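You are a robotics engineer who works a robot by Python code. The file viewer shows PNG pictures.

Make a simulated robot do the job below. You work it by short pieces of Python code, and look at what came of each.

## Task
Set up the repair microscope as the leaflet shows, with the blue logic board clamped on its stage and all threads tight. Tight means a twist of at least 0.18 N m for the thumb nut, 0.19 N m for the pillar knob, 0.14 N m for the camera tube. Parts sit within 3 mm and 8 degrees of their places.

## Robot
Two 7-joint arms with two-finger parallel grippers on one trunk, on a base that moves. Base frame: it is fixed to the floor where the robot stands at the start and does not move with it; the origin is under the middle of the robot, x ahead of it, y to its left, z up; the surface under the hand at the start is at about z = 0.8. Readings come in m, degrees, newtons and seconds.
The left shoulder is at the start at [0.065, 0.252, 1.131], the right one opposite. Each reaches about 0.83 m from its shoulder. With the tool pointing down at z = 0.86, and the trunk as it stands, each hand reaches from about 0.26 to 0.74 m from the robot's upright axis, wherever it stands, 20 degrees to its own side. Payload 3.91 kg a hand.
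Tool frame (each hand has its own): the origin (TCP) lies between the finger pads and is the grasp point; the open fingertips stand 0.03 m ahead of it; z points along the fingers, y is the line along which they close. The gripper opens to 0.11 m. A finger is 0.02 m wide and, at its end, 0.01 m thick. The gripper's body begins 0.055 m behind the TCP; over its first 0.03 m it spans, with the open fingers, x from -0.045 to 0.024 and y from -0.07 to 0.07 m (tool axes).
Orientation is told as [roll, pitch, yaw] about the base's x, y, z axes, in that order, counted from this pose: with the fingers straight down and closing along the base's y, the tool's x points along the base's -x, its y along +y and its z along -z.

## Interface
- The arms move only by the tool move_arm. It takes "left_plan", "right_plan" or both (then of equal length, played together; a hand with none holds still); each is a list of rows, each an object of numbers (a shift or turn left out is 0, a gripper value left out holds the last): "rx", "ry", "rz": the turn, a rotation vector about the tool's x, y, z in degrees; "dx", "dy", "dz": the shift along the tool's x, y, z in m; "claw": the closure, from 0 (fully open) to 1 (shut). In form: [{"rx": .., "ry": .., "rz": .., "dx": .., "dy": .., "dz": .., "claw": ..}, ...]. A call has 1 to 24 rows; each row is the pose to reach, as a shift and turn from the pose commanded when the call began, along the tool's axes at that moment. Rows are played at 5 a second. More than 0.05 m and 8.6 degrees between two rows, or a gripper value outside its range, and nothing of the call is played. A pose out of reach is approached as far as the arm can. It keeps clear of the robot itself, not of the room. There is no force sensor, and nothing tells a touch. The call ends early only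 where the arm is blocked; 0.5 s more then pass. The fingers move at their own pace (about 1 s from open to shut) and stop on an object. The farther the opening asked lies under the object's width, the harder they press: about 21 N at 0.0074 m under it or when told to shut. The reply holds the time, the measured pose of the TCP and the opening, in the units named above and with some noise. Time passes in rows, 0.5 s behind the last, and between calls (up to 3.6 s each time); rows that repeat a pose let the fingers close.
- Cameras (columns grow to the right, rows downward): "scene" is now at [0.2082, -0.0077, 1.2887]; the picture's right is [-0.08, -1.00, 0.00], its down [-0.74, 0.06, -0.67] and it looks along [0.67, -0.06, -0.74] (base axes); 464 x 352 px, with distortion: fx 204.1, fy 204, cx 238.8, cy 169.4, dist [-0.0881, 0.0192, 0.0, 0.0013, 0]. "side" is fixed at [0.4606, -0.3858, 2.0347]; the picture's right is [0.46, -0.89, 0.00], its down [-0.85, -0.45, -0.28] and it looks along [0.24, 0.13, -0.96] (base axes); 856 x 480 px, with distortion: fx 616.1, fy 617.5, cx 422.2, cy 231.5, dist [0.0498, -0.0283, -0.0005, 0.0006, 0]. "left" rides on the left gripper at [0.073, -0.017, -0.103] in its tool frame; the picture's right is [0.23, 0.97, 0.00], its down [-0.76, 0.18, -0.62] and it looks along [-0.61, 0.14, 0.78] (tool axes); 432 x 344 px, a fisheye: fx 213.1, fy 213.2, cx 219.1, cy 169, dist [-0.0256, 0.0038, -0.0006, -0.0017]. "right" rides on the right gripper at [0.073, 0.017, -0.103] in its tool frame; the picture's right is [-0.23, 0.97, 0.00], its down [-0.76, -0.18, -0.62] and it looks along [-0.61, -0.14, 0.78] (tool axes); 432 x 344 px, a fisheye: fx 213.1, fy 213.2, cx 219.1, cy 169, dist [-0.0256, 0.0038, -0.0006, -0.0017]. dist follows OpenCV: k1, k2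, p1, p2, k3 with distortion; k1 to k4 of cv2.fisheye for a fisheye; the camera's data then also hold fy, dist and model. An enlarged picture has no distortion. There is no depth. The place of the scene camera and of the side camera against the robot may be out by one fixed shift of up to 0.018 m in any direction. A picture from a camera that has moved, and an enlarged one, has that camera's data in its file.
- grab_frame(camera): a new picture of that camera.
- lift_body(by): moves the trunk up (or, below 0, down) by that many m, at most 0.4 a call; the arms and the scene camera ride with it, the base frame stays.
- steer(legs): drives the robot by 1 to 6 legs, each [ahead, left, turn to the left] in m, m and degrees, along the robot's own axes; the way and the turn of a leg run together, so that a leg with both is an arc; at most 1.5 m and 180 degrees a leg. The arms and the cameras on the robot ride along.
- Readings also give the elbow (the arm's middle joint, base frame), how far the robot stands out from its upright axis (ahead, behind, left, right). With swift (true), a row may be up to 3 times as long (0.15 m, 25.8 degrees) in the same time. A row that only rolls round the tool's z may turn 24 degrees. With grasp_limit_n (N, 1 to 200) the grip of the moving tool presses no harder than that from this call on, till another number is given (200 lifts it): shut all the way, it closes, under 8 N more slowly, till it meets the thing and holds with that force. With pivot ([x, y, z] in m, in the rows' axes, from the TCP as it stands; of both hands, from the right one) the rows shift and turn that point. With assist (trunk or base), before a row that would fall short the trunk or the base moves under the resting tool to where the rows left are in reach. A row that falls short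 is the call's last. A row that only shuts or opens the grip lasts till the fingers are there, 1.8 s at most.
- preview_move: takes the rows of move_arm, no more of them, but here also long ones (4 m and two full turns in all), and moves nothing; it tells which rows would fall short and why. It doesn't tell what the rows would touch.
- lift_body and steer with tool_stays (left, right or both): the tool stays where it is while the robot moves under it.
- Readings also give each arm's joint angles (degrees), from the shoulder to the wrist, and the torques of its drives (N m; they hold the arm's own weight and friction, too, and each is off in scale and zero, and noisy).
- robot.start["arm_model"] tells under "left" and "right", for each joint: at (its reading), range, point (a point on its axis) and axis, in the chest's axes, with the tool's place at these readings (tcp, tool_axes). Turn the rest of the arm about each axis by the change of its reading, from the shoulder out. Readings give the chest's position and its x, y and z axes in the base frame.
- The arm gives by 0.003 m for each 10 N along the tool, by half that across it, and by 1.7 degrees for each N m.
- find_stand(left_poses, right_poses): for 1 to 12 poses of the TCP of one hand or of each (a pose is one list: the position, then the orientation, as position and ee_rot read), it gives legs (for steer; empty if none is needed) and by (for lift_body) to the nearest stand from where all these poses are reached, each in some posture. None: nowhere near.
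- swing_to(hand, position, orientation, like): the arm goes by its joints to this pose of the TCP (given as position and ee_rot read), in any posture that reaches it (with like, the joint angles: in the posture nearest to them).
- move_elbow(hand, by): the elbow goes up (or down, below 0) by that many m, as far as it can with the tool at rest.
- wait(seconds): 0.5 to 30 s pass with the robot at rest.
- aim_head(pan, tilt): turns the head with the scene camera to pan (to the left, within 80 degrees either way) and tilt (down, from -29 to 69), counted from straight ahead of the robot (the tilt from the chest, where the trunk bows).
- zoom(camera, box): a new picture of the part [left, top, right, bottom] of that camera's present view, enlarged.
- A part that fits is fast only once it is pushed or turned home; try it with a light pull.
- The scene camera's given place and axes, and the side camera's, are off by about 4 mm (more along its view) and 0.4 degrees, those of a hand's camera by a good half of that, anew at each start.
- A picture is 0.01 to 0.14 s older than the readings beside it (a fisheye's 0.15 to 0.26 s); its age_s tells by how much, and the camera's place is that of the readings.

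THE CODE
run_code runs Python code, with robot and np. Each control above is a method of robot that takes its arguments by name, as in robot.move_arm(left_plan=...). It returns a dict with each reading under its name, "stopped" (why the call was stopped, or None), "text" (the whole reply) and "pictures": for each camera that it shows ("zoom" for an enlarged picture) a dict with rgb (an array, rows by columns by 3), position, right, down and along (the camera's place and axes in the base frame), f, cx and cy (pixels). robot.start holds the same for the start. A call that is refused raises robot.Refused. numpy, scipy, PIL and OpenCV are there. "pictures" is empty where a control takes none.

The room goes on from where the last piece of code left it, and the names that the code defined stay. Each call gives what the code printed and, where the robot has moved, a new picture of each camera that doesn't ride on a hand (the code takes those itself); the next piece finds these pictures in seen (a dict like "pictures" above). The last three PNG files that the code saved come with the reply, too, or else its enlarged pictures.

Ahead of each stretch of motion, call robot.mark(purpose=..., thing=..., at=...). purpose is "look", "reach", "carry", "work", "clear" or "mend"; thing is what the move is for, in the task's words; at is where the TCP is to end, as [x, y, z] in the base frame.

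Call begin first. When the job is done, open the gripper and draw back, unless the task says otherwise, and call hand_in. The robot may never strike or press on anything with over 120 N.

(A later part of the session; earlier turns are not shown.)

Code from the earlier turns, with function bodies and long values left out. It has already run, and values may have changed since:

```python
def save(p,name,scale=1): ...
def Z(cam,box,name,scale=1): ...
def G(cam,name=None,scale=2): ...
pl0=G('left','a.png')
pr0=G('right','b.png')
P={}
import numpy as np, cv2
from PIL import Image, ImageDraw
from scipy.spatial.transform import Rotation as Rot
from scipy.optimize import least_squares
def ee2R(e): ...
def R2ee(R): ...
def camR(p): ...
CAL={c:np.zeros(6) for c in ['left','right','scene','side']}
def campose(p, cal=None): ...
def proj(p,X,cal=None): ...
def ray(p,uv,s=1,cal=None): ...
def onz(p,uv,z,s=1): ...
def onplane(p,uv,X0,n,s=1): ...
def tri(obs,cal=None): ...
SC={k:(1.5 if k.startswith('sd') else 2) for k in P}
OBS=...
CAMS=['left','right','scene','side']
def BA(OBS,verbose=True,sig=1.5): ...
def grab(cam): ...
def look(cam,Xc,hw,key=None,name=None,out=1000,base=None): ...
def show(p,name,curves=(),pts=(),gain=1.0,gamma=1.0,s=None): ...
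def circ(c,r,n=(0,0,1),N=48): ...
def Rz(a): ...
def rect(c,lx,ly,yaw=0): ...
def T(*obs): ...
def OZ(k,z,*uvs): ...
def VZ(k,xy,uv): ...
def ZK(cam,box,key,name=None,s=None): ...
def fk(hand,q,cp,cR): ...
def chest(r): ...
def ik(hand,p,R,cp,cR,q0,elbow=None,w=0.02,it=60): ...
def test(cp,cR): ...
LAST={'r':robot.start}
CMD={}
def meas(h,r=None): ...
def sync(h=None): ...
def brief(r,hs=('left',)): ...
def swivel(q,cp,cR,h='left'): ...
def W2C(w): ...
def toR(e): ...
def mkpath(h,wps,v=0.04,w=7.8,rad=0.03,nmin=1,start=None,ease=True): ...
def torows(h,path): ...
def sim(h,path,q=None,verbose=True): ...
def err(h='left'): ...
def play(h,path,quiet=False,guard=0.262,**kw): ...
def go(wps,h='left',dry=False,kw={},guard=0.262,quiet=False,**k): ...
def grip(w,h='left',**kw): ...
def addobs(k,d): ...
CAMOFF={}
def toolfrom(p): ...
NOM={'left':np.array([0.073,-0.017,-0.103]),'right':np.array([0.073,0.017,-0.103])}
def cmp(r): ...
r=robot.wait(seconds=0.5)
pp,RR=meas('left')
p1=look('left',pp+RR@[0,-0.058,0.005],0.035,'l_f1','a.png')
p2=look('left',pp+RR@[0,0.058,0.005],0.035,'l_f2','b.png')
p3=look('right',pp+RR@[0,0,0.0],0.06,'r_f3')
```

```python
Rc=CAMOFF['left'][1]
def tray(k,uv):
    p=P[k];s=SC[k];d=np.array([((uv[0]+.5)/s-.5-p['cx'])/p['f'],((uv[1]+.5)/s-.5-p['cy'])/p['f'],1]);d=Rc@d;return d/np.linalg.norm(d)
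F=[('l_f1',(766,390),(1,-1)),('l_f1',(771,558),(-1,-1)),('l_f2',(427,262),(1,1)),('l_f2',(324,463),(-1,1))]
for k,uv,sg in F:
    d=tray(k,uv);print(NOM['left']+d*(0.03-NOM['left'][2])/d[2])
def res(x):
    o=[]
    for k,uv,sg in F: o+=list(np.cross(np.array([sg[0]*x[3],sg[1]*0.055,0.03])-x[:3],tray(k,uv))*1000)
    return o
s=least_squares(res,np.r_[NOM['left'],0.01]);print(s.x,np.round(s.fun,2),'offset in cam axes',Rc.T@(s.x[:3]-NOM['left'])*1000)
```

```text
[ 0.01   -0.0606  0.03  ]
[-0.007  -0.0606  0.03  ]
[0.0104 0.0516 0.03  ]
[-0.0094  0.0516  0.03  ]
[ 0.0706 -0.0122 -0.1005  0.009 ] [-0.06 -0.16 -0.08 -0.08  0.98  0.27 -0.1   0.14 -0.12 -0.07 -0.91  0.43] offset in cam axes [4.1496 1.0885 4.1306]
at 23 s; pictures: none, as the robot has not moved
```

```python
CAMOFF['left']=(NOM['left'],CAMOFF['left'][1]);CAMOFF['right']=(NOM['right'],CAMOFF['right'][1])
FOBS=[('l_f1',(766,390),[0.0097,-0.0555,0.0295]),('l_f2',(427,262),[0.0097,0.0555,0.0295]),('l_f2',(324,463),[-0.0097,0.0555,0.0295])]
def BA(OBS,verbose=True,sig=1.2):
    names=list(OBS)
    X0=np.array([tri([(P[k],(u,v),SC[k]) for k,u,v in OBS[n]])[0] for n in names])
    pri=np.array([[.003]*3+[.0045]*3]*2+[[.011]*3+[.007]*3]*2).ravel()
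    FW=[(k,uv,toolfrom(P[k])[0]+toolfrom(P[k])[1]@np.array(x)) for k,uv,x in FOBS]
    def res(x):
        cal={c:x[6*i:6*i+6] for i,c in enumerate(CAMS)};X=x[24:].reshape(-1,3);o=[x[:24]/pri]
        for n,Xi in zip(names,X):
            for k,u,v in OBS[n]:
                o.append(((proj(P[k],Xi,cal)+.5)*SC[k]-.5-[u,v])/(sig*(1 if P[k]['cam']=='side' else 1.5)))
        for k,uv,Xw in FW: o.append(((proj(P[k],Xw,cal)+.5)*SC[k]-.5-uv)/5)
        return np.concatenate(o)
    x0=np.r_[np.concatenate([CAL[c] for c in CAMS]),X0.ravel()]
    s=least_squares(res,x0,loss='soft_l1',x_scale=1e-3)
    for i,c in enumerate(CAMS): CAL[c]=s.x[6*i:6*i+6]
    X=dict(zip(names,s.x[24:].reshape(-1,3)))
    for c in CAMS: print(c,CAL[c][:3]*1000,np.degrees(CAL[c][3:]))
    print('finger res',np.round(s.fun[-2*len(FW):]*5,1))
    for n in names:
        if verbose is True or n in verbose: print(n,X[n],[round(float(np.linalg.norm((proj(P[k],X[n])+.5)*SC[k]-.5-[u,v])),1) for k,u,v in OBS[n]])
    return X
X=BA(OBS)
print('rim',OZ('l_d',X['H1'][2]-0.0033,(298,0),(341,540),(381,1000)))
def vt(h='left'):
    return toolfrom(grab(h))
print(vt()[0],R2ee(vt()[1]))
```

```text
left [5.1392 1.8658 0.5579] [ 0.1023 -0.3717  0.019 ]
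right [ 0.9268 -1.1391 -1.2671] [-0.438  -0.4277 -0.1699]
scene [-7.6178  9.2693  2.6097] [-0.1318  0.1664 -0.3111]
side [-10.2943   8.5804  -5.8359] [-0.0659  0.175   0.031 ]
finger res [ 8.7 -0.1 -5.7 -1.7 -2.4 -4.5]
H1 [0.642  0.0047 0.8108] [0.5, 0.4, 1.1, 0.7, 0.4, 1.9]
H2 [ 0.6376 -0.0169  0.8109] [0.1, 0.5, 1.7, 0.3, 0.4, 1.0]
H3 [0.5366 0.0267 0.8105] [0.5, 0.3, 0.3, 0.8, 0.9]
H4 [0.5321 0.0052 0.8109] [0.4, 0.2, 1.6, 0.9, 0.6, 1.4, 1.3]
C1 [0.6616 0.0217 0.8105] [0.1, 1.1, 0.2, 1.6, 0.2]
C2 [ 0.6495 -0.0343  0.812 ] [1.1, 1.6, 2.3, 1.1]
C3 [0.5255 0.0501 0.8092] [0.2, 0.9, 0.6, 1.5, 1.1]
C4 [ 0.5139 -0.0059  0.8104] [2.6, 0.4, 1.4]
nut1 [0.4852 0.1281 0.8146] [0.1, 0.6, 0.2, 0.6]
nut2 [0.6761 0.2583 0.8141] [0.4, 1.0, 0.9]
bFL [0.5052 0.1014 0.8092] [0.9, 0.3, 0.4, 1.6]
bFR [0.5032 0.0335 0.8095] [0.8, 0.9, 1.0, 0.7]
bNL [0.4663 0.102  0.8092] [0.4, 0.6, 0.5]
gL [0.6545 0.129  0.8122] [0.4, 0.6, 0.1, 0.4]
gR [0.6478 0.1081 0.8126] [0.2, 0.1, 0.5, 0.4]
yL [0.7424 0.2504 0.8122] [0.0, 0.1]
yR [0.7526 0.2313 0.8116] [0.3, 0.9, 1.0]
pLL [ 0.5194 -0.1028  0.8545] [0.5, 0.7, 0.2, 0.8, 0.1, 1.3, 1.8, 1.1]
pLS [ 0.5413 -0.1047  0.8399] [0.3, 1.3, 0.9, 1.0, 0.3, 1.0, 2.2, 1.0]
pRL [ 0.5104 -0.2102  0.8556] [0.5, 1.3, 0.8, 0.5, 0.8, 1.1, 0.2]
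pRS [ 0.5324 -0.212   0.841 ] [1.1, 0.8, 0.6, 0.4, 1.0, 0.7, 0.9]
stud [ 0.6375 -0.166   1.0036] [0.7, 0.2]
hstud [0.8365 0.0927 0.8895] [0.9, 0.3]
eyeL [0.7058 0.139  0.8496] [1.0, 0.7, 1.2]
eyeR [0.7046 0.0811 0.8495] [0.6, 0.2, 0.6]
tube [0.4788 0.0018 0.8451] [0.4, 0.8, 2.9]
rim [[ 0.5025 -0.0323  0.8075]
 [ 0.5728 -0.0345  0.8075]
 [ 0.6677 -0.0367  0.8075]]
[0.5726 0.0093 0.9243] [  0.0358   0.0208 -11.4978]
at 23 s; pictures: none, as the robot has not moved
```

```python
src=r'''
ADJ={}
def stn(p): return (p['cam'],)+tuple(np.round(np.array(p['position'])/0.0015).astype(int)) if 'st' not in p else p['st']
def campose(p,cal=None):
    cal=CAL if cal is None else cal
    c=cal[p['cam']]
    if '_R' not in p: p['_R']=camR(p)
    R=p['_R']; t=np.array(p['position'],float)
    t=t+(R@c[:3] if p['cam'] in('left','right') else c[:3])
    R=R@cv2.Rodrigues(np.array(c[3:],float))[0]
    a=cal.get(p.get('st'))
    if a is not None: t=t+a[:3];R=cv2.Rodrigues(np.array(a[3:],float))[0]@R
    return R,t
def BA(OBS,verbose=True,sig=1.2,level=()):
    names=list(OBS)
    X0=np.array([tri([(P[k],(u,v),SC[k]) for k,u,v in OBS[n]])[0] for n in names])
    sts=sorted({P[k].get('st') for n in names for k,u,v in OBS[n]}-{None})
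    keys=CAMS+sts
    for s_ in sts: CAL.setdefault(s_,np.zeros(6))
    pri=np.array([[.003]*3+[.0045]*3]*2+[[.011]*3+[.007]*3]*2+[([.002,.002,.001,.001,.001,.002] if s_.endswith('0') else [.0006]*3+[.001]*3) for s_ in sts]).ravel()
    FW=[(dict(P[k],st=None),SC[k],uv,toolfrom(P[k])[0]+toolfrom(P[k])[1]@np.array(x)) for k,uv,x in FOBS]
    nk=6*len(keys);byk={}
    for i,n in enumerate(names):
        for k,u,v in OBS[n]: byk.setdefault(k,[]).append((i,u,v))
    byk={k:np.array(v) for k,v in byk.items()}
    def res(x):
        cal={c:x[6*i:6*i+6] for i,c in enumerate(keys)};X=x[nk:].reshape(-1,3);o=[x[:nk]/pri]
        for k,a in byk.items():
            o.append((((proj(P[k],X[a[:,0].astype(int)],cal)+.5)*SC[k]-.5-a[:,1:])/(sig*(1 if P[k]['cam']=='side' else 1.3))).ravel())
        for g in level:
            z=X[[names.index(n) for n in g],2];o.append((z-z.mean())/0.0001)
        for p,s_,uv,Xw in FW: o.append(((proj(p,Xw,cal)+.5)*s_-.5-uv)/5)
        return np.concatenate(o)
    x0=np.r_[np.concatenate([CAL[c] for c in keys]),X0.ravel()]
    s=least_squares(res,x0,loss='soft_l1',x_scale=1e-3)
    for i,c in enumerate(keys): CAL[c]=s.x[6*i:6*i+6]
    X=dict(zip(names,s.x[nk:].reshape(-1,3)))
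    for c in keys: print(c,(CAL[c][:3]*1000).round(2),np.degrees(CAL[c][3:]).round(2))
    print('finger res',np.round(s.fun[-2*len(FW):]*5,1),'cost',round(s.cost,1))
    for n in names:
        if verbose is True or n in verbose: print(n,X[n],[round(float(np.linalg.norm((proj(P[k],X[n])+.5)*SC[k]-.5-[u,v])),1) for k,u,v in OBS[n]])
    return X
'''
open('lib5.py','w').write(src); exec(src)
for k in('l_a','l_b','l_c','l_fl'):P[k]['st']='L0'
for k in('r_a','r_b','r_c','r_d','r_e','r_f'):P[k]['st']='R0'
for k in('l_d','l_e'):P[k]['st']='L1'
P['r_g']['st']='R1'
LEVEL=[['H1','H2','H3','H4'],['pLL','pRL'],['pLS','pRS'],['nut1','nut2'],['gL','gR','yL','yR'],['eyeL','eyeR']]
X=BA(OBS,level=LEVEL)
```

```text
left [3.85 1.07 1.69] [-0.05  0.08  0.16]
right [-0.36  1.64  1.81] [-0.07 -0.29 -0.02]
scene [-6.2   7.89 -0.17] [-0.07 -0.03 -0.16]
side [-5.19  5.74 -9.77] [-0.13 -0.1  -0.  ]
L0 [-0.66 -0.98  1.9 ] [-0.01  0.   -0.04]
L1 [ 0.15  0.08 -0.03] [ 0.02 -0.01  0.  ]
R0 [-0.35  1.46 -0.35] [ 0.   -0.    0.01]
R1 [-0.03 -0.15 -0.15] [-0.01  0.01  0.  ]
finger res [ 2.2  0.4 -1.6  0.3  0.2 -2. ] cost 21.4
H1 [0.6423 0.0055 0.8105] [0.5, 0.5, 0.5, 0.3, 0.3, 0.9]
H2 [ 0.6379 -0.016   0.8105] [0.2, 0.4, 1.1, 1.1, 0.2, 0.2]
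H3 [0.5371 0.0272 0.8105] [0.5, 0.6, 0.6, 0.7, 0.9]
H4 [0.5327 0.0059 0.8106] [0.4, 0.4, 0.5, 0.8, 0.7, 1.0, 1.2]
C1 [0.6617 0.0225 0.8104] [0.3, 1.1, 0.5, 0.7, 0.8]
C2 [ 0.6499 -0.0333  0.8112] [0.9, 1.5, 2.4, 0.6]
C3 [0.526  0.0506 0.8094] [0.1, 0.6, 0.7, 1.0, 0.9]
C4 [ 0.5146 -0.0052  0.8102] [2.6, 0.3, 0.9]
nut1 [0.4857 0.1282 0.8154] [0.1, 0.4, 0.3, 0.2]
nut2 [0.6757 0.2579 0.8154] [0.1, 1.1, 0.5]
bFL [0.5057 0.1016 0.8099] [1.1, 0.1, 0.4, 1.9]
bFR [0.5039 0.0341 0.8095] [0.9, 0.7, 1.1, 0.8]
bNL [0.4669 0.1022 0.81  ] [0.3, 0.6, 0.5]
gL [0.6544 0.1292 0.813 ] [0.5, 0.4, 0.2, 0.5]
gR [0.6478 0.1084 0.813 ] [0.2, 0.1, 0.4, 0.5]
yL [0.7419 0.2505 0.813 ] [0.1, 0.5]
yR [0.752  0.2311 0.813 ] [0.4, 1.0, 1.2]
pLL [ 0.5204 -0.1019  0.8531] [0.6, 0.5, 0.1, 0.7, 0.2, 1.1, 1.1, 1.2]
pLS [ 0.5423 -0.1037  0.8384] [0.4, 1.0, 1.1, 1.0, 0.4, 0.5, 1.8, 0.8]
pRL [ 0.5117 -0.2091  0.8531] [0.4, 0.7, 0.9, 0.4, 0.2, 1.0, 0.4]
pRS [ 0.5336 -0.2108  0.8385] [1.2, 0.1, 0.7, 0.1, 0.1, 0.4, 1.3]
stud [ 0.6388 -0.1654  1.0014] [0.2, 0.1]
hstud [0.8362 0.093  0.8895] [0.6, 0.2]
eyeL [0.7058 0.1392 0.8498] [0.7, 0.6, 1.2]
eyeR [0.7045 0.0814 0.8498] [0.5, 0.4, 1.3]
tube [0.4796 0.0023 0.8446] [0.3, 0.7, 2.2]
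at 23 s; pictures: none, as the robot has not moved
```

```python
print('rim',OZ('l_d',0.8075,(298,0),(341,540),(381,1000)))
CMD['left']=(np.array([0.5727,0.0093,0.9243]),ee2R([0,0.05,-11.5]))
ZF=0.8025
pc=np.mean([X[n] for n in('C1','C2','C3','C4')],axis=0);pg=pc+Rz(-11.7)@[-0.012,0.0003,0];pg[2]=0
robot.mark(purpose='reach',thing='stage plate',at=list(pg+[0,0,0.834]))
go([(pg+[0,0,0.852],[0,0,-11.7],0.062)],v=0.02)
LOG=[]
def state(h='left'):
    p=grab(h);a,b=toolfrom(p);m=meas(h);c=CMD[h]
    print('cam-cmd',((a-c[0])*1000).round(1),np.degrees(Rot.from_matrix(b@c[1].T).as_rotvec()).round(2),'read-cmd',((m[0]-c[0])*1000).round(1));LOG.append((c[0].copy(),a,m[0]))
state()
p=look('left',CMD['left'][0]+[0,0,-0.035],0.05,'l_g');show(p,'a.png',gamma=0.8)
p=look('right',pg+[0,-0.02,0.815],0.05,'r_h');show(p,'b.png',gamma=0.8)
```

```text
rim [[ 0.5035 -0.0314  0.8075]
 [ 0.5732 -0.0334  0.8075]
 [ 0.6677 -0.0354  0.8075]]
left t 24.5 pos [0.5785, 0.0119, 0.8538] rot [0.0, 0.1, -11.5] w 0.0619 
  q [40.3, 36.4, -52.2, 111.6, 45.9, -99.5, 43.4] tq [8.1, 3.43, 6.09, 4.76, 0.22, 0.29, 0.15] elb [0.3856, 0.2489, 1.0134]
  err mm [2.12 0.53 1.8 ] deg [0.02 0.1  0.2 ]
cam-cmd [ 1.9  1.6 -1.1] [ 0.06 -0.03  0.3 ] read-cmd [2.1 0.5 1.8]
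at 25 s; pictures: scene, side, a.png, b.png
```

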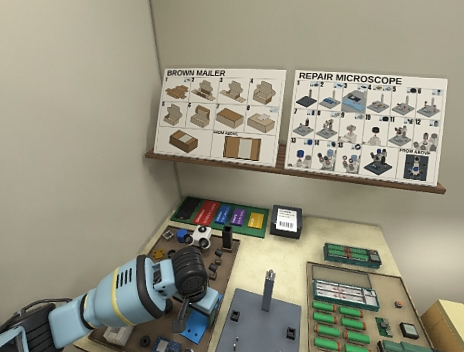

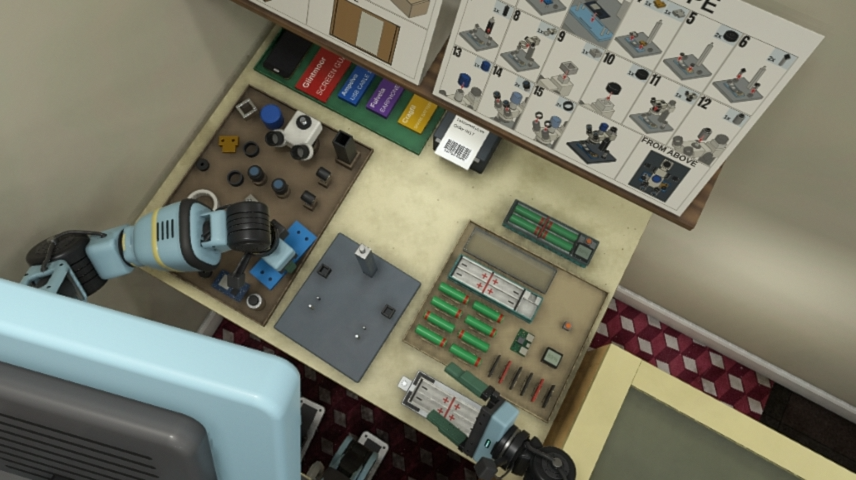

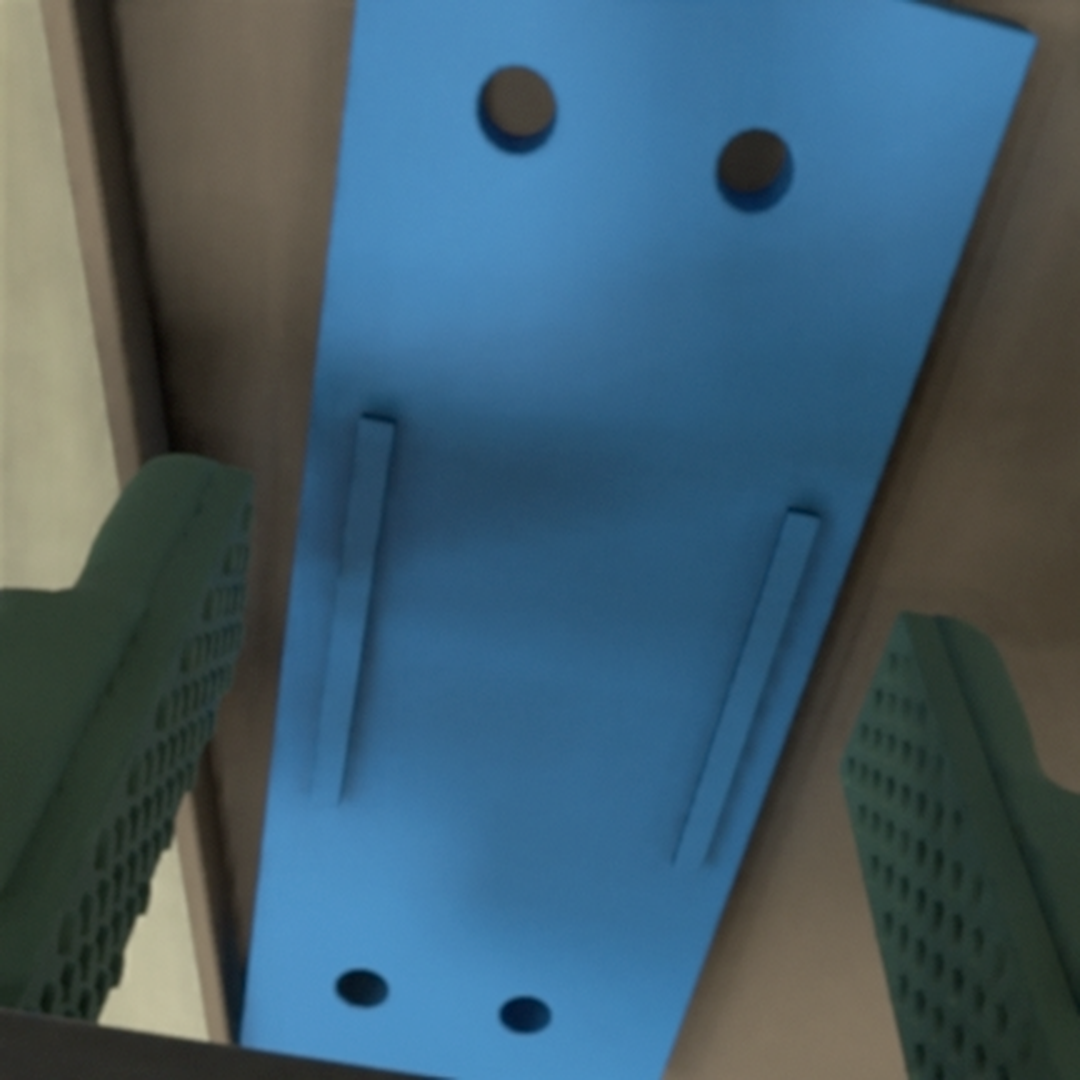

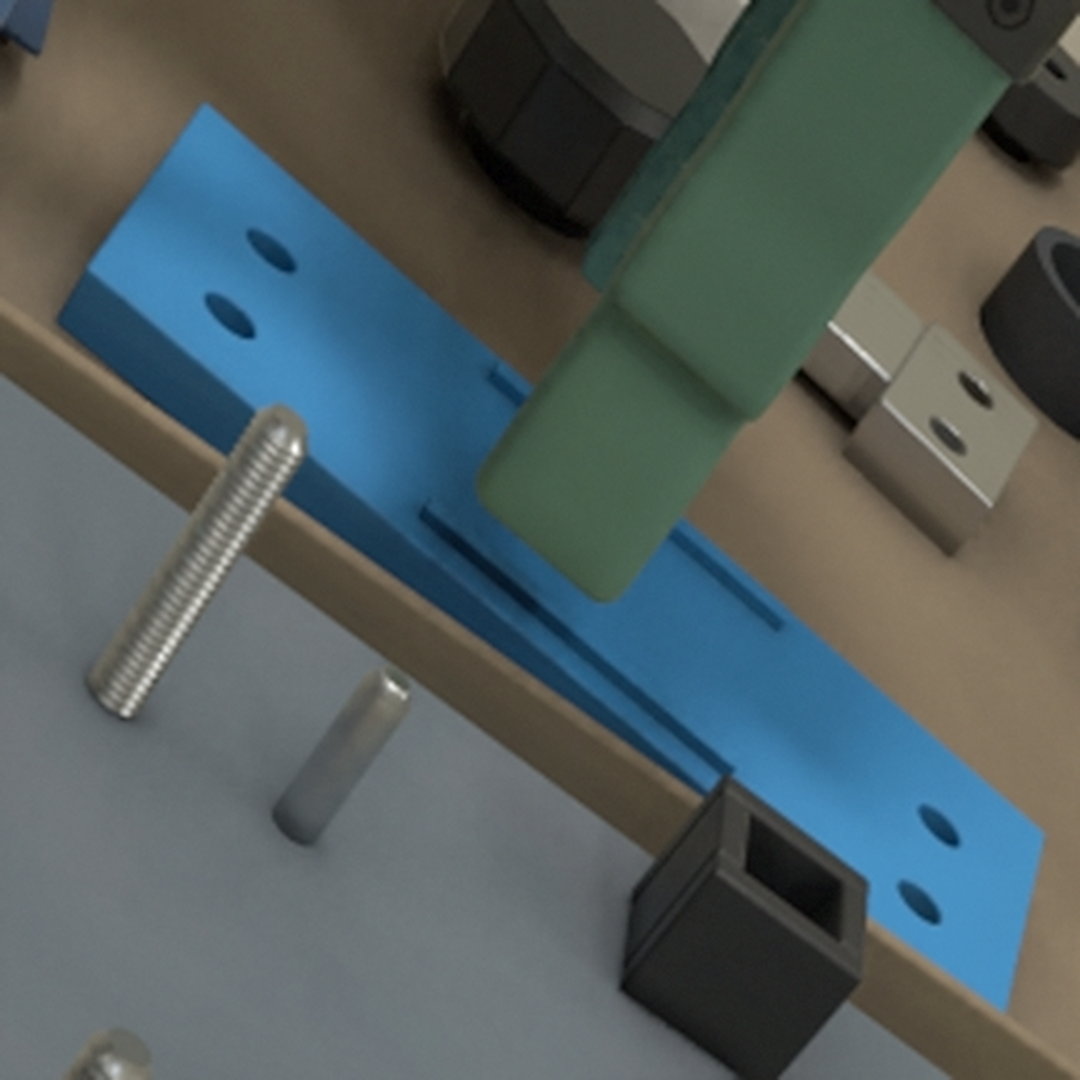

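```python
src=r'''
def pnp(k,obs,rot=False,verbose=True):
    """obs: list of (X,uv). true shift of this picture's camera against its given place"""
    p=P[k];s=SC[k];st=p.setdefault('st','S_'+k);CAL[st]=np.zeros(6)
    Xs=np.array([o[0] for o in obs]);uv=np.array([o[1] for o in obs],float)
    def res(x):
        CAL[st]=x;return np.r_[((proj(p,Xs)+.5)*s-.5-uv).ravel()/1.5,x[:3]/0.002,x[3:]/0.0012]
    r=least_squares(res,np.zeros(6),x_scale=1e-3);CAL[st]=r.x
    if verbose: print('pnp',k,(r.x[:3]*1000).round(2),np.degrees(r.x[3:]).round(2),'res',(r.fun[:-6]*1.5).round(1))
    return r.x
def truetool(k):
    a,b=toolfrom(P[k]);x=CAL.get(P[k].get('st'),np.zeros(6));Rr=cv2.Rodrigues(np.array(x[3:]))[0];c=np.array(P[k]['position'])
    return c+x[:3]+Rr@(a-c),Rr@b
'''
open('lib5.py','a').write(src); exec(src)
pnp('l_g',[(X['H4'],(517,109)),(X['H3'],(754,170)),(X['H2'],(362,988)),(X['H1'],(525,1015))])
a,b=truetool('l_g');print(a,R2ee(b),'vs cmd',(a-CMD['left'][0])*1000)
P['r_h']['st']='R1'
for n,uv in dict(H4=(230,315),H3=(271,250),H2=(919,902),H1=(939,826),pLL=(287,416),pLS=(394,680)).items(): print(n,((proj(P['r_h'],X[n])+.5)*2.5-.5-uv).round(1))
# finger corners in the tool frame, by the change of opening
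Rcam,tcam=campose(P['l_g'])
for uv,sg in(((253,471),-1),((903,612),1),((841,765),1)):
    t,d=ray(P['l_g'],uv,2.5);t=b.T@(t-a);d=b.T@d;print(t+d*(0.0295-t[2])/d[2])
# fingertip from the right camera
for uv in((477,497),(606,603)): print(b.T@(onplane(P['r_h'],uv,a+b@[0,-0.039,0],b[:,1],2.5)-a))
cp,cR=chest(LAST['r']);q=np.array([40.5, 33.1, -42.4, 119.4, 48.8, -113.8, 44.4])
for s in np.linspace(0,1,10): q,e,aa,el=ik('left',np.array([0.5727,0.0093,0.9243])*(1-s)+s*a,b,cp,cR,q,it=4)
print(q,el,swivel(q,cp,cR),swivel(LAST['r']['left_joint angles'],cp,cR))
```

```text
pnp l_g [-1.01 -1.82  2.15] [-0.01  0.   -0.05] res [-0.   0.2  1.1 -0.  -1.   0.  -0.7 -0.3]
[0.5773 0.0111 0.8531] [  0.0616  -0.0164 -11.4485] vs cmd [ 0.879  -0.313   1.0879]
H4 [-5.1  1.3]
H3 [-5.2  1.4]
H2 [-1.1 -0.5]
H1 [-1.8 -1. ]
pLL [-5.8  3.6]
pLS [-5.9  1.6]
[ 0.01   -0.0321  0.0295]
[0.0096 0.0317 0.0295]
[-0.0091  0.0315  0.0295]
[ 0.0092 -0.039   0.0289]
[-0.0094 -0.039   0.0286]
[  35.9198   33.4087  -46.1728  112.065    42.1659 -103.1443   40.191 ] [0.3726 0.237  0.995 ] 49.16881838601086 55.078879792167605
at 25 s; pictures: none, as the robot has not moved
```

```python
CMD['left']=(CMD['left'][0]+[0.0009,-0.0003,0.0011],Rz(0.2)@CMD['left'][1])
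QLOG=[]
_play=play
def play(h,path,**k):
    q0=LAST['r'][h+'_joint angles'];c0=CMD[h]
    r=_play(h,path,**k)
    if h=='left': QLOG.append((q0,c0,path,r['left_joint angles'],chest(r)))
    return r
go([(pg+[0,0,0.8338],[0,0,-11.7])],v=0.012)
grip(0.0)
state()
p=look('left',CMD['left'][0]+[0,0,-0.023],0.055,'l_h');show(p,'a.png',gamma=0.8)
p=look('right',pg+[0,-0.02,0.815],0.05,'r_i');show(p,'b.png',gamma=0.8)
```

```text
left t 25.4 pos [0.5764, 0.0113, 0.8335] rot [0.0, 0.0, -12.2] w 0.0622 
  q [39.0, 36.3, -53.1, 109.6, 44.3, -96.6, 42.1] tq [7.13, 3.76, 5.69, 4.34, 0.4, 0.08, 0.1] elb [0.3828, 0.251, 1.0093]
  err mm [ 0.02 -0.07 -0.3 ] deg [-0.  -0.  -0.5]
left t 26.3 pos [0.5765, 0.0114, 0.8335] rot [0.0, 0.0, -12.1] w 0.0572 
  q [39.0, 36.3, -53.1, 109.6, 44.3, -96.6, 42.0] tq [6.92, 3.29, 4.97, 4.05, 0.34, 0.24, 0.14] elb [0.3828, 0.251, 1.0093]
  err mm [ 0.12  0.03 -0.3 ] deg [-0.  -0.  -0.4]
cam-cmd [-0.4  2.  -2.1] [-0.04 -0.11 -0.3 ] read-cmd [ 0.1  0.  -0.3]
at 26 s; pictures: scene, side, a.png, b.png
```

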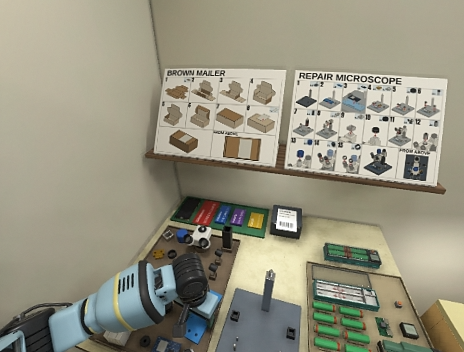

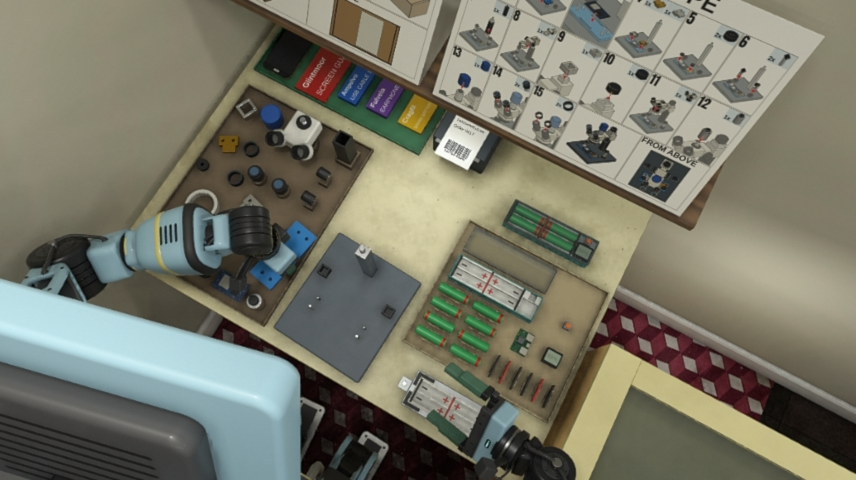

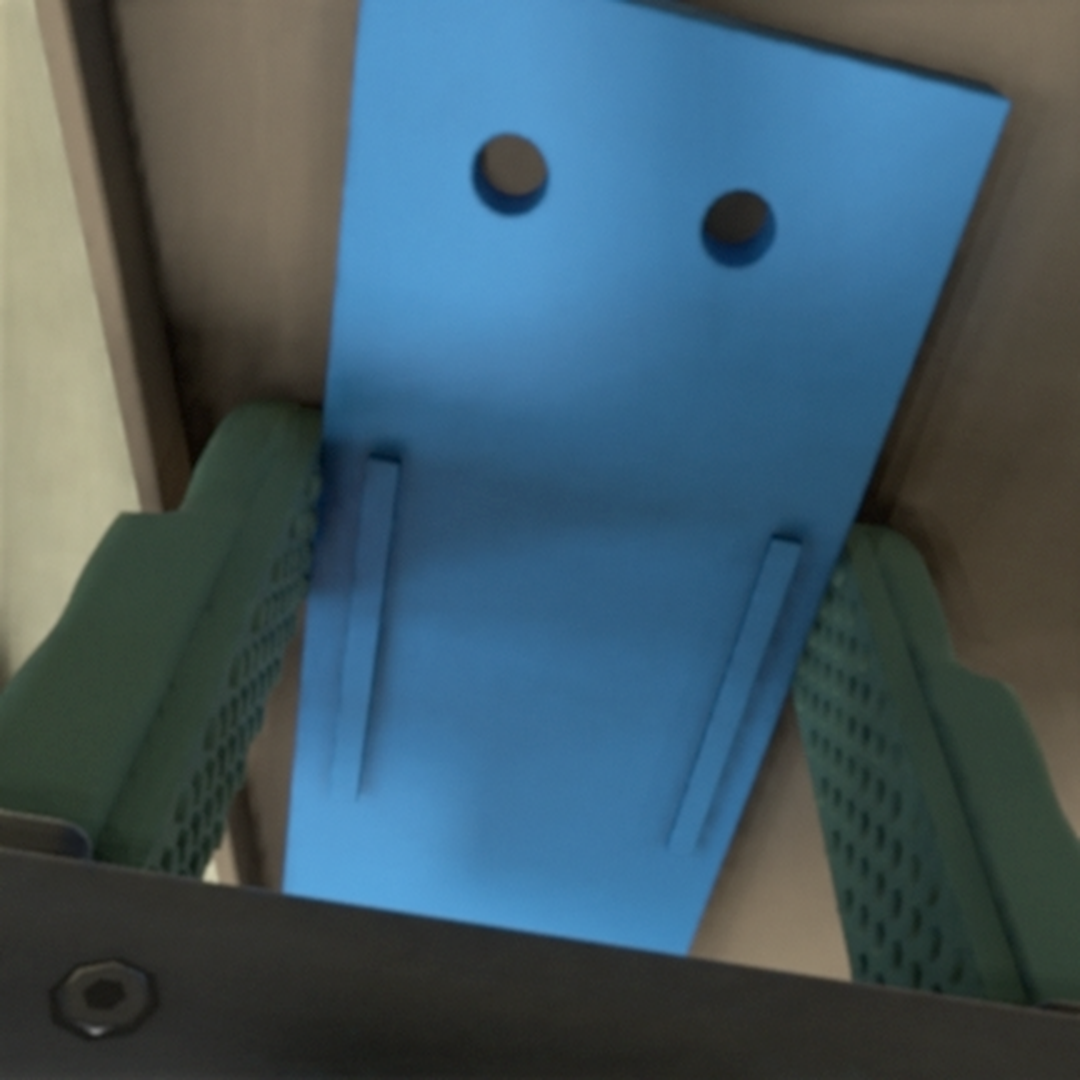

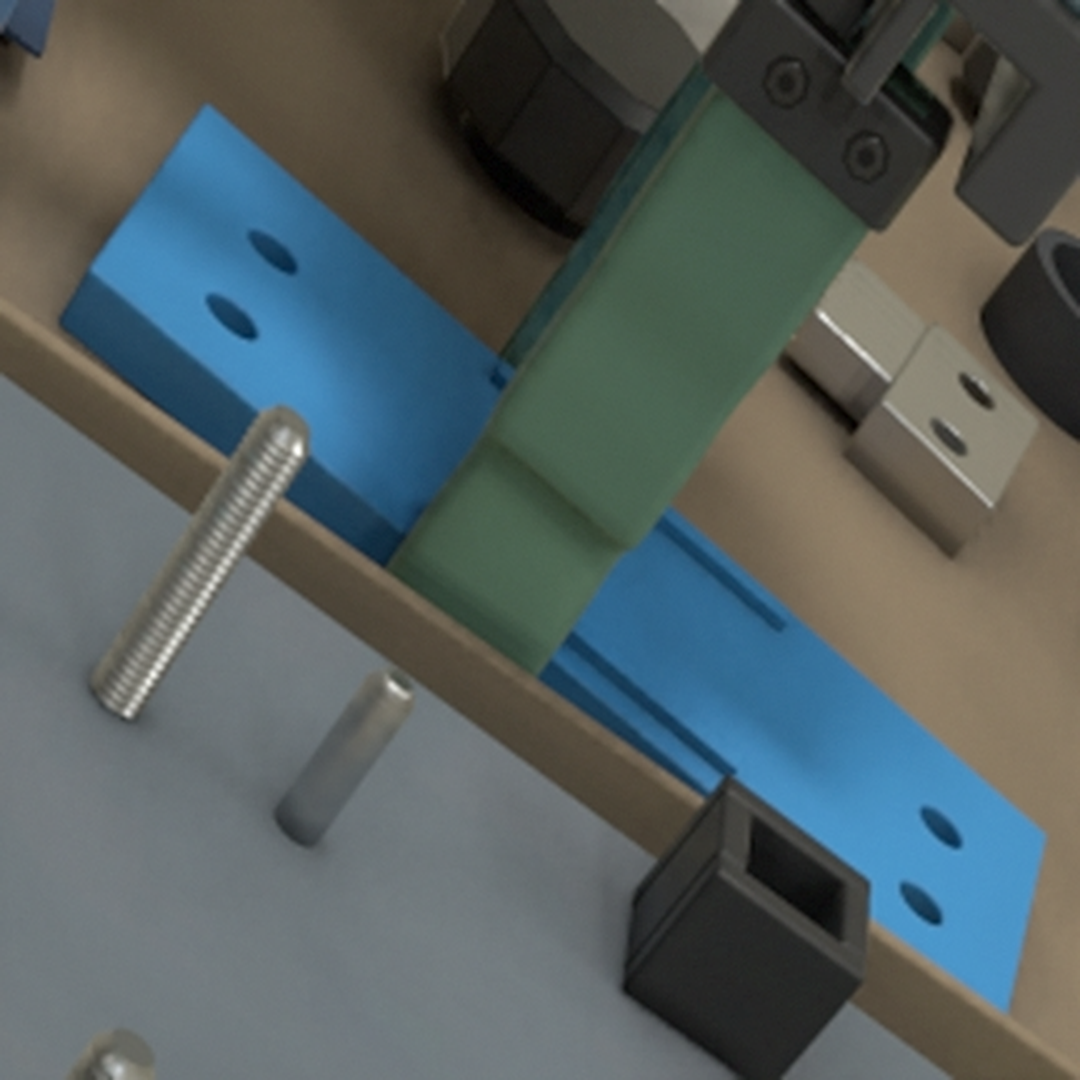

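```python
src=r'''
def tray(k,uv):
    p=dict(P[k],st=None);a,b=toolfrom(p);t,d=ray(p,uv,SC[k]);return b.T@(t-a),b.T@d
def intool(k,uv,z):
    t,d=tray(k,uv);return t+d*(z-t[2])/d[2]
def UP(p,name,curves=(),pts=(),**k):
    """show, turned so that up is up"""
    show(p,name,curves,pts,**k);R,t=campose(p);c=R@np.array([(p['rgb'].shape[1]/2-p['cx'])/p['f'],(p['rgb'].shape[0]/2-p['cy'])/p['f'],1])
    X0=t+c*0.3;d=proj(p,X0+[0,0,0.01])-proj(p,X0);ang=np.degrees(np.arctan2(d[0],-d[1]))
    Image.open(name).rotate(ang,Image.BICUBIC).save(name)
'''
open('lib5.py','a').write(src); exec(src)
h4=intool('l_h',(511,174),0.0233);h3=intool('l_h',(738,229),0.0233);print(h3,h4)
print(meas('left')[1].T@(X['H3']-CMD['left'][0]),meas('left')[1].T@(X['H1']-CMD['left'][0]))
bd=(X['pLL']+X['pLS']-X['pRL']-X['pRS']);BY=np.degrees(np.arctan2(bd[1],bd[0]))-90;print('base yaw',BY)
Rp=ee2R([0,0,BY+90-0.3]);hm=(h3+h4)/2
tp=(X['pRL']+X['pRS'])/2-Rp@hm;tp[2]=0.889;print(tp)
wp=[(pg+[0,0,0.895],[0,0,-11.7],None,0.025),([0.535,-0.10,0.91],[0,0,55]),(tp+[0,0,0.015],Rp),(tp,Rp,None,0.015)]
sim('left',mkpath('left',wp))
robot.mark(purpose='carry',thing='stage plate',at=[tp[0],tp[1],0.849])
go(wp);state()
p=look('left',X['pRL']+[0.011,0.01,0.005],0.035,'l_i');show(p,'a.png',gamma=0.8)
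p=look('right',[0.525,-0.17,0.85],0.055,'r_j');show(p,'b.png',gamma=0.8)
p=look('side',[0.525,-0.16,0.86],0.05,'sd_j','c.png')
```

```text
[0.0401 0.0075 0.0233] [ 0.0401 -0.0145  0.0233]
[0.0417 0.0073 0.0233] [-0.0656  0.008   0.0233]
base yaw -4.6449036345820645
[ 0.5227 -0.1697  0.889 ]
sim left rows 17 err 0.0000 elbow ymax 0.252 zmin 0.979 end [0.426 0.106 0.979] q [  44.   10.  -63.  110.   38. -113.  159.] j6 -115..-99 j7 43..160 j2min 10
left t 30.1 pos [0.5216, -0.1684, 0.8873] rot [-0.1, -0.4, 84.9] w 0.0573 
  q [53.2, 14.3, -72.8, 110.3, 46.7, -106.2, 167.3] tq [9.12, -2.76, 6.22, 4.65, 0.27, 0.31, 0.07] elb [0.4607, 0.126, 1.0135]
  err mm [-1.05  1.27 -1.7 ] deg [ 0.39 -0.13 -0.16]
cam-cmd [-1.7  1.2 -2.6] [ 0.52 -0.31 -0.07] read-cmd [-1.1  1.3 -1.7]
at 30 s; pictures: scene, side, a.png, b.png, c.png
```

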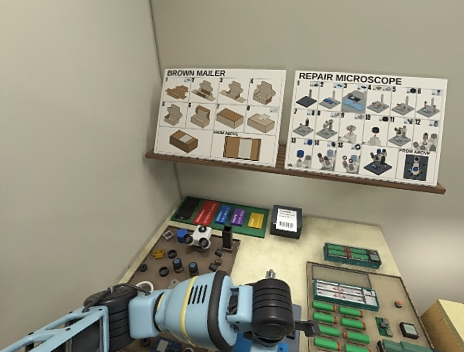

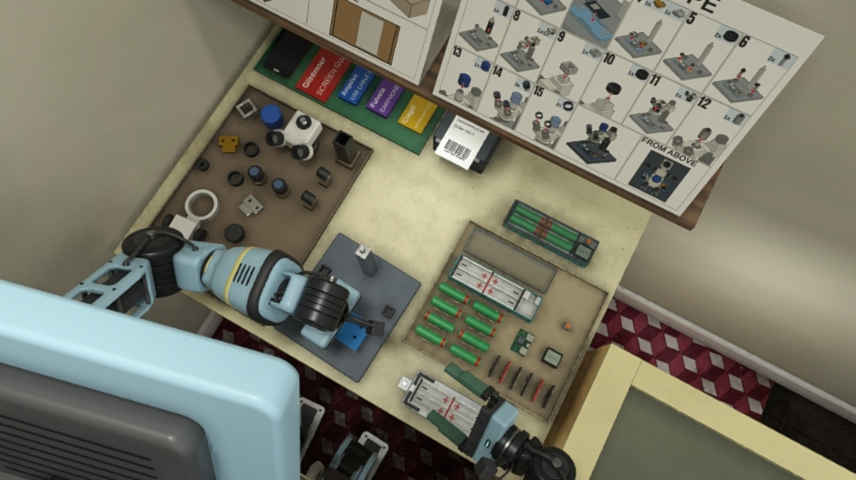

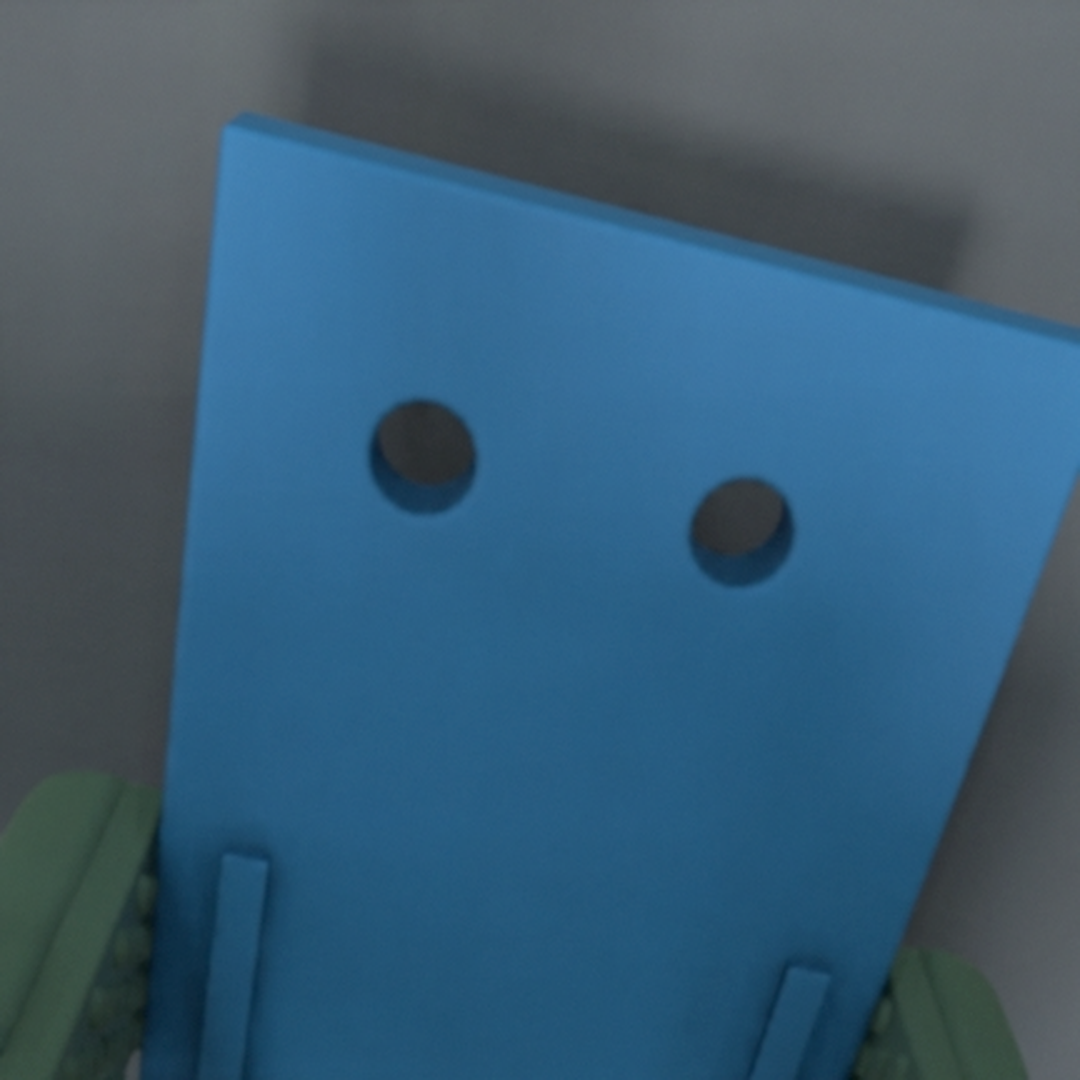

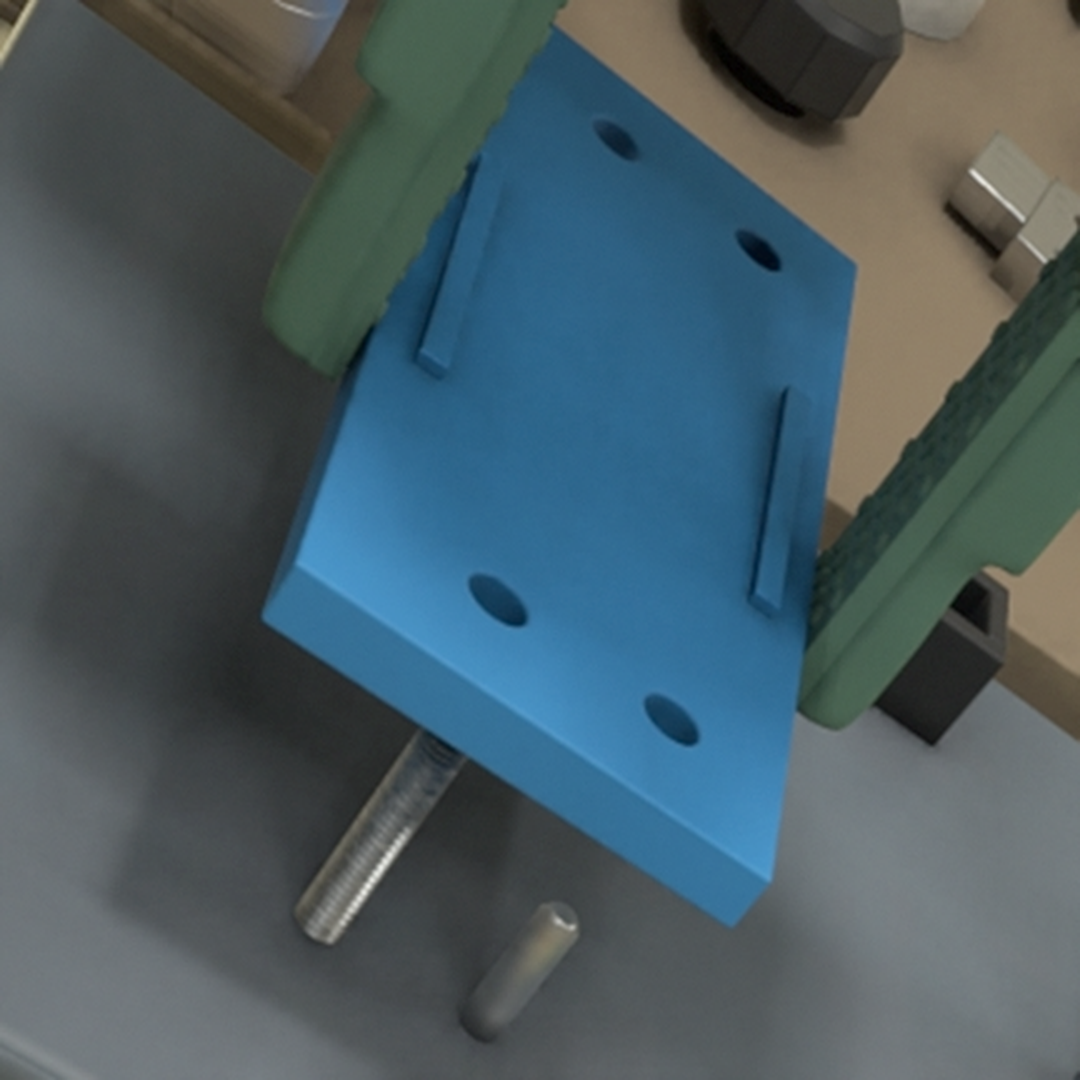

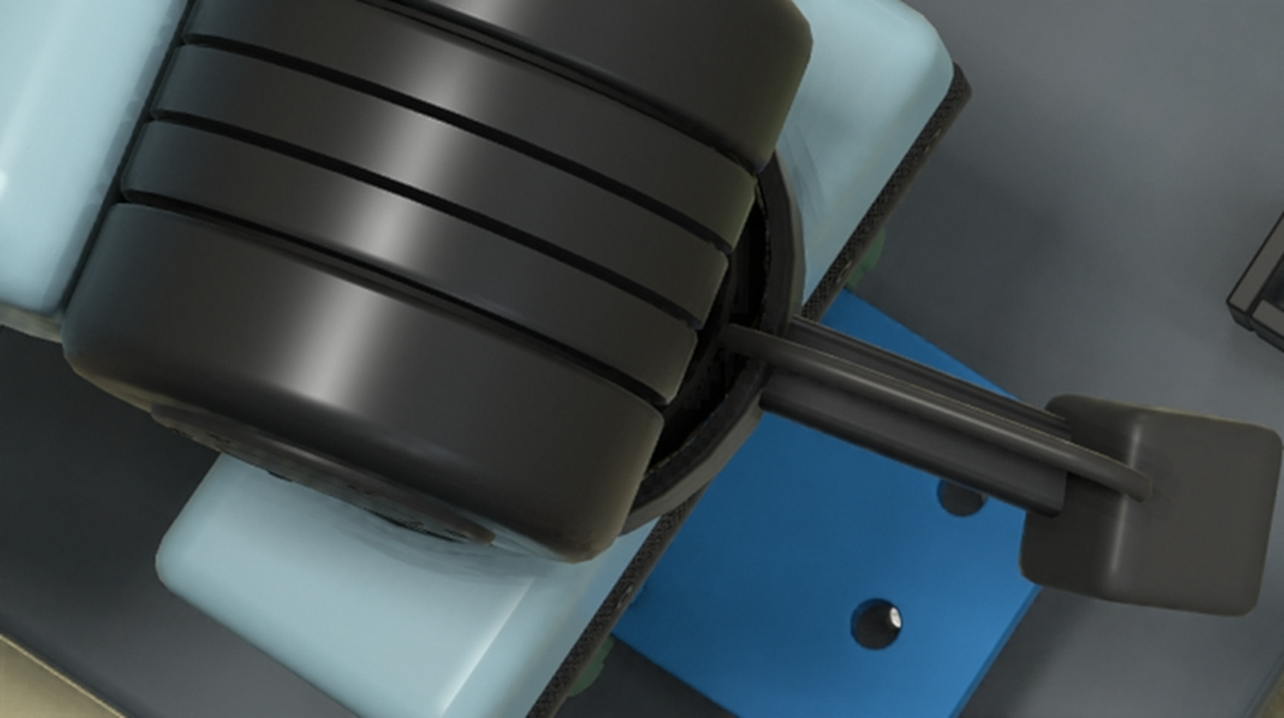

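```python
src=r'''
def rigid(obs,R0_,t0,sr=0.02,stt=0.01,verbose=True):
    """obs: (key, local point, uv). pose of a rigid part"""
    def res(x):
        R=cv2.Rodrigues(x[3:].copy())[0]@R0_;o=[((proj(P[k],R@np.array(q)+t0+x[:3])+.5)*SC[k]-.5-np.array(uv))/1.5 for k,q,uv in obs]
        return np.r_[np.concatenate(o),x[:3]/stt,x[3:]/sr]
    r=least_squares(res,np.zeros(6),x_scale=1e-3)
    if verbose: print('shift',(r.x[:3]*1000).round(2),'turn',np.degrees(r.x[3:]).round(2),'res',(r.fun[:-6]*1.5).round(1))
    return cv2.Rodrigues(r.x[3:].copy())[0]@R0_,t0+r.x[:3]
'''
open('lib5.py','a').write(src); exec(src)
pnp('r_j',[(X['pRS'],(558,918))])
hc=np.mean([X[n] for n in('H1','H2','H3','H4')],axis=0)
PL={n:Rz(11.7)@(X[n]-hc)*[1,1,0] for n in('H1','H2','H3','H4','C1','C2','C3','C4')};print(PL)
PC=np.mean([X[n] for n in('pLL','pLS','pRL','pRS')],axis=0);print(PC,{n:Rz(-BY)@(X[n]-PC) for n in('pLL','pLS','pRL','pRS','stud')})
ob=[('r_j',PL[n],uv) for n,uv in dict(H3=(497,599),H4=(671,719),H1=(616,139),H2=(758,250),C3=(297,565),C4=(773,880),C2=(857,266)).items()]+[('sd_j',PL['H3'],(876,623)),('sd_j',PL['H4'],(961,491))]
Rq,tq=rigid(ob,Rz(BY+90),np.array([PC[0],PC[1],0.865]))
for n,m in(('H1','pLL'),('H2','pLS'),('H3','pRL'),('H4','pRS')): print(n,((Rq@PL[n]+tq-X[m])*1000).round(2))
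print(intool('l_i',(423,457),0.0233),intool('l_i',(742,531),0.0233))
print('base top',VZ('r_g',X['pRL'],(358,837)),VZ('r_g',X['pRS'],(533,941)),VZ('r_g',X['pLL'],(503,339)))
```

```text
pnp r_j [-0.26 -0.05 -0.21] [-0.  0.  0.] res [-0.  0.]
{'H1': array([0.0537, 0.0109, 0.    ]), 'H2': array([ 0.0538, -0.0109, -0.    ]), 'H3': array([-0.0537,  0.0109, -0.    ]), 'H4': array([-0.0537, -0.0109,  0.    ]), 'C1': array([ 0.0693,  0.0316, -0.    ]), 'C2': array([ 0.0691, -0.0255,  0.    ]), 'C3': array([-0.0693,  0.0315, -0.    ]), 'C4': array([-0.0692, -0.0254, -0.    ])}
[ 0.527  -0.1564  0.8458] {'pLL': array([-0.011 ,  0.0538,  0.0073]), 'pLS': array([ 0.011 ,  0.0537, -0.0073]), 'pRL': array([-0.011 , -0.0538,  0.0073]), 'pRS': array([ 0.011 , -0.0537, -0.0073]), 'stud': array([0.1122, 0.    , 0.1556])}
shift [-3.16  0.69  2.04] turn [ 0.4  -0.24  0.04] res [ 0.2  1.1  0.8 -0.  -0.9  0.5 -0.  -0.3 -2.4 -2.4 -2.5 -1.3  0.  -0.7  2.  -2.4  3.5 -3.3]
H1 [-3.2   0.56 14.32]
H2 [-3.22  0.73 29.04]
H3 [-3.02  0.73 13.52]
H4 [-3.2   0.77 28.21]
[ 0.0401 -0.0145  0.0233] [0.0403 0.0076 0.0233]
base top (0.8196, 0.42) (0.8199, 0.41) (0.8198, 0.55)
at 30 s; pictures: none, as the robot has not moved
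```

```python
for z in(0.863,0.867): print(z,(OZ('sd_j',z,(876,623),(961,491))-[X['pRL'],X['pRS']])*1000)
print('pin by side',(OZ('sd_f',0.853,(883,634))-X['pRL'])*1000)
T(('sd_j',876,623),('r_j',497,599));T(('sd_j',876,623),('l_i',742,531))
print(X['pRL'])
p=look('side',X['pRL']+[0.005,0,0.005],0.02,'sd_k');show(p,'a.png',[circ(X['pRL'],0.002),(circ(X['pRL']+[0,0,0.012],0.00365),'lime')])
print(P['sd_k']['f'],P['sd_j']['f'],P['sd_f']['f'],P['sd_k']['position'],P['sd_f']['position'],P['sd_k']['along'],P['sd_f']['along'])
```

```text
0.863 [[-3.2744  1.3479  9.9087]
 [-3.6001  1.5215 24.5208]]
0.867 [[-3.4568  0.7546 13.9087]
 [-3.8568  0.9336 28.5208]]
pin by side [[ 0.054   0.004  -0.0913]]
[ 0.5084 -0.2083  0.8667] [0.17 0.17]
[ 0.5089 -0.2065  0.8568] [0.4 0.4]
[ 0.5117 -0.2091  0.8531]
9552.9 5485.9 5624.3 [ 0.4606 -0.3858  2.0347] [ 0.4606 -0.3858  2.0347] [ 0.2446  0.1277 -0.9612] [ 0.2446  0.1277 -0.9612]
at 30 s; pictures: a.png
```

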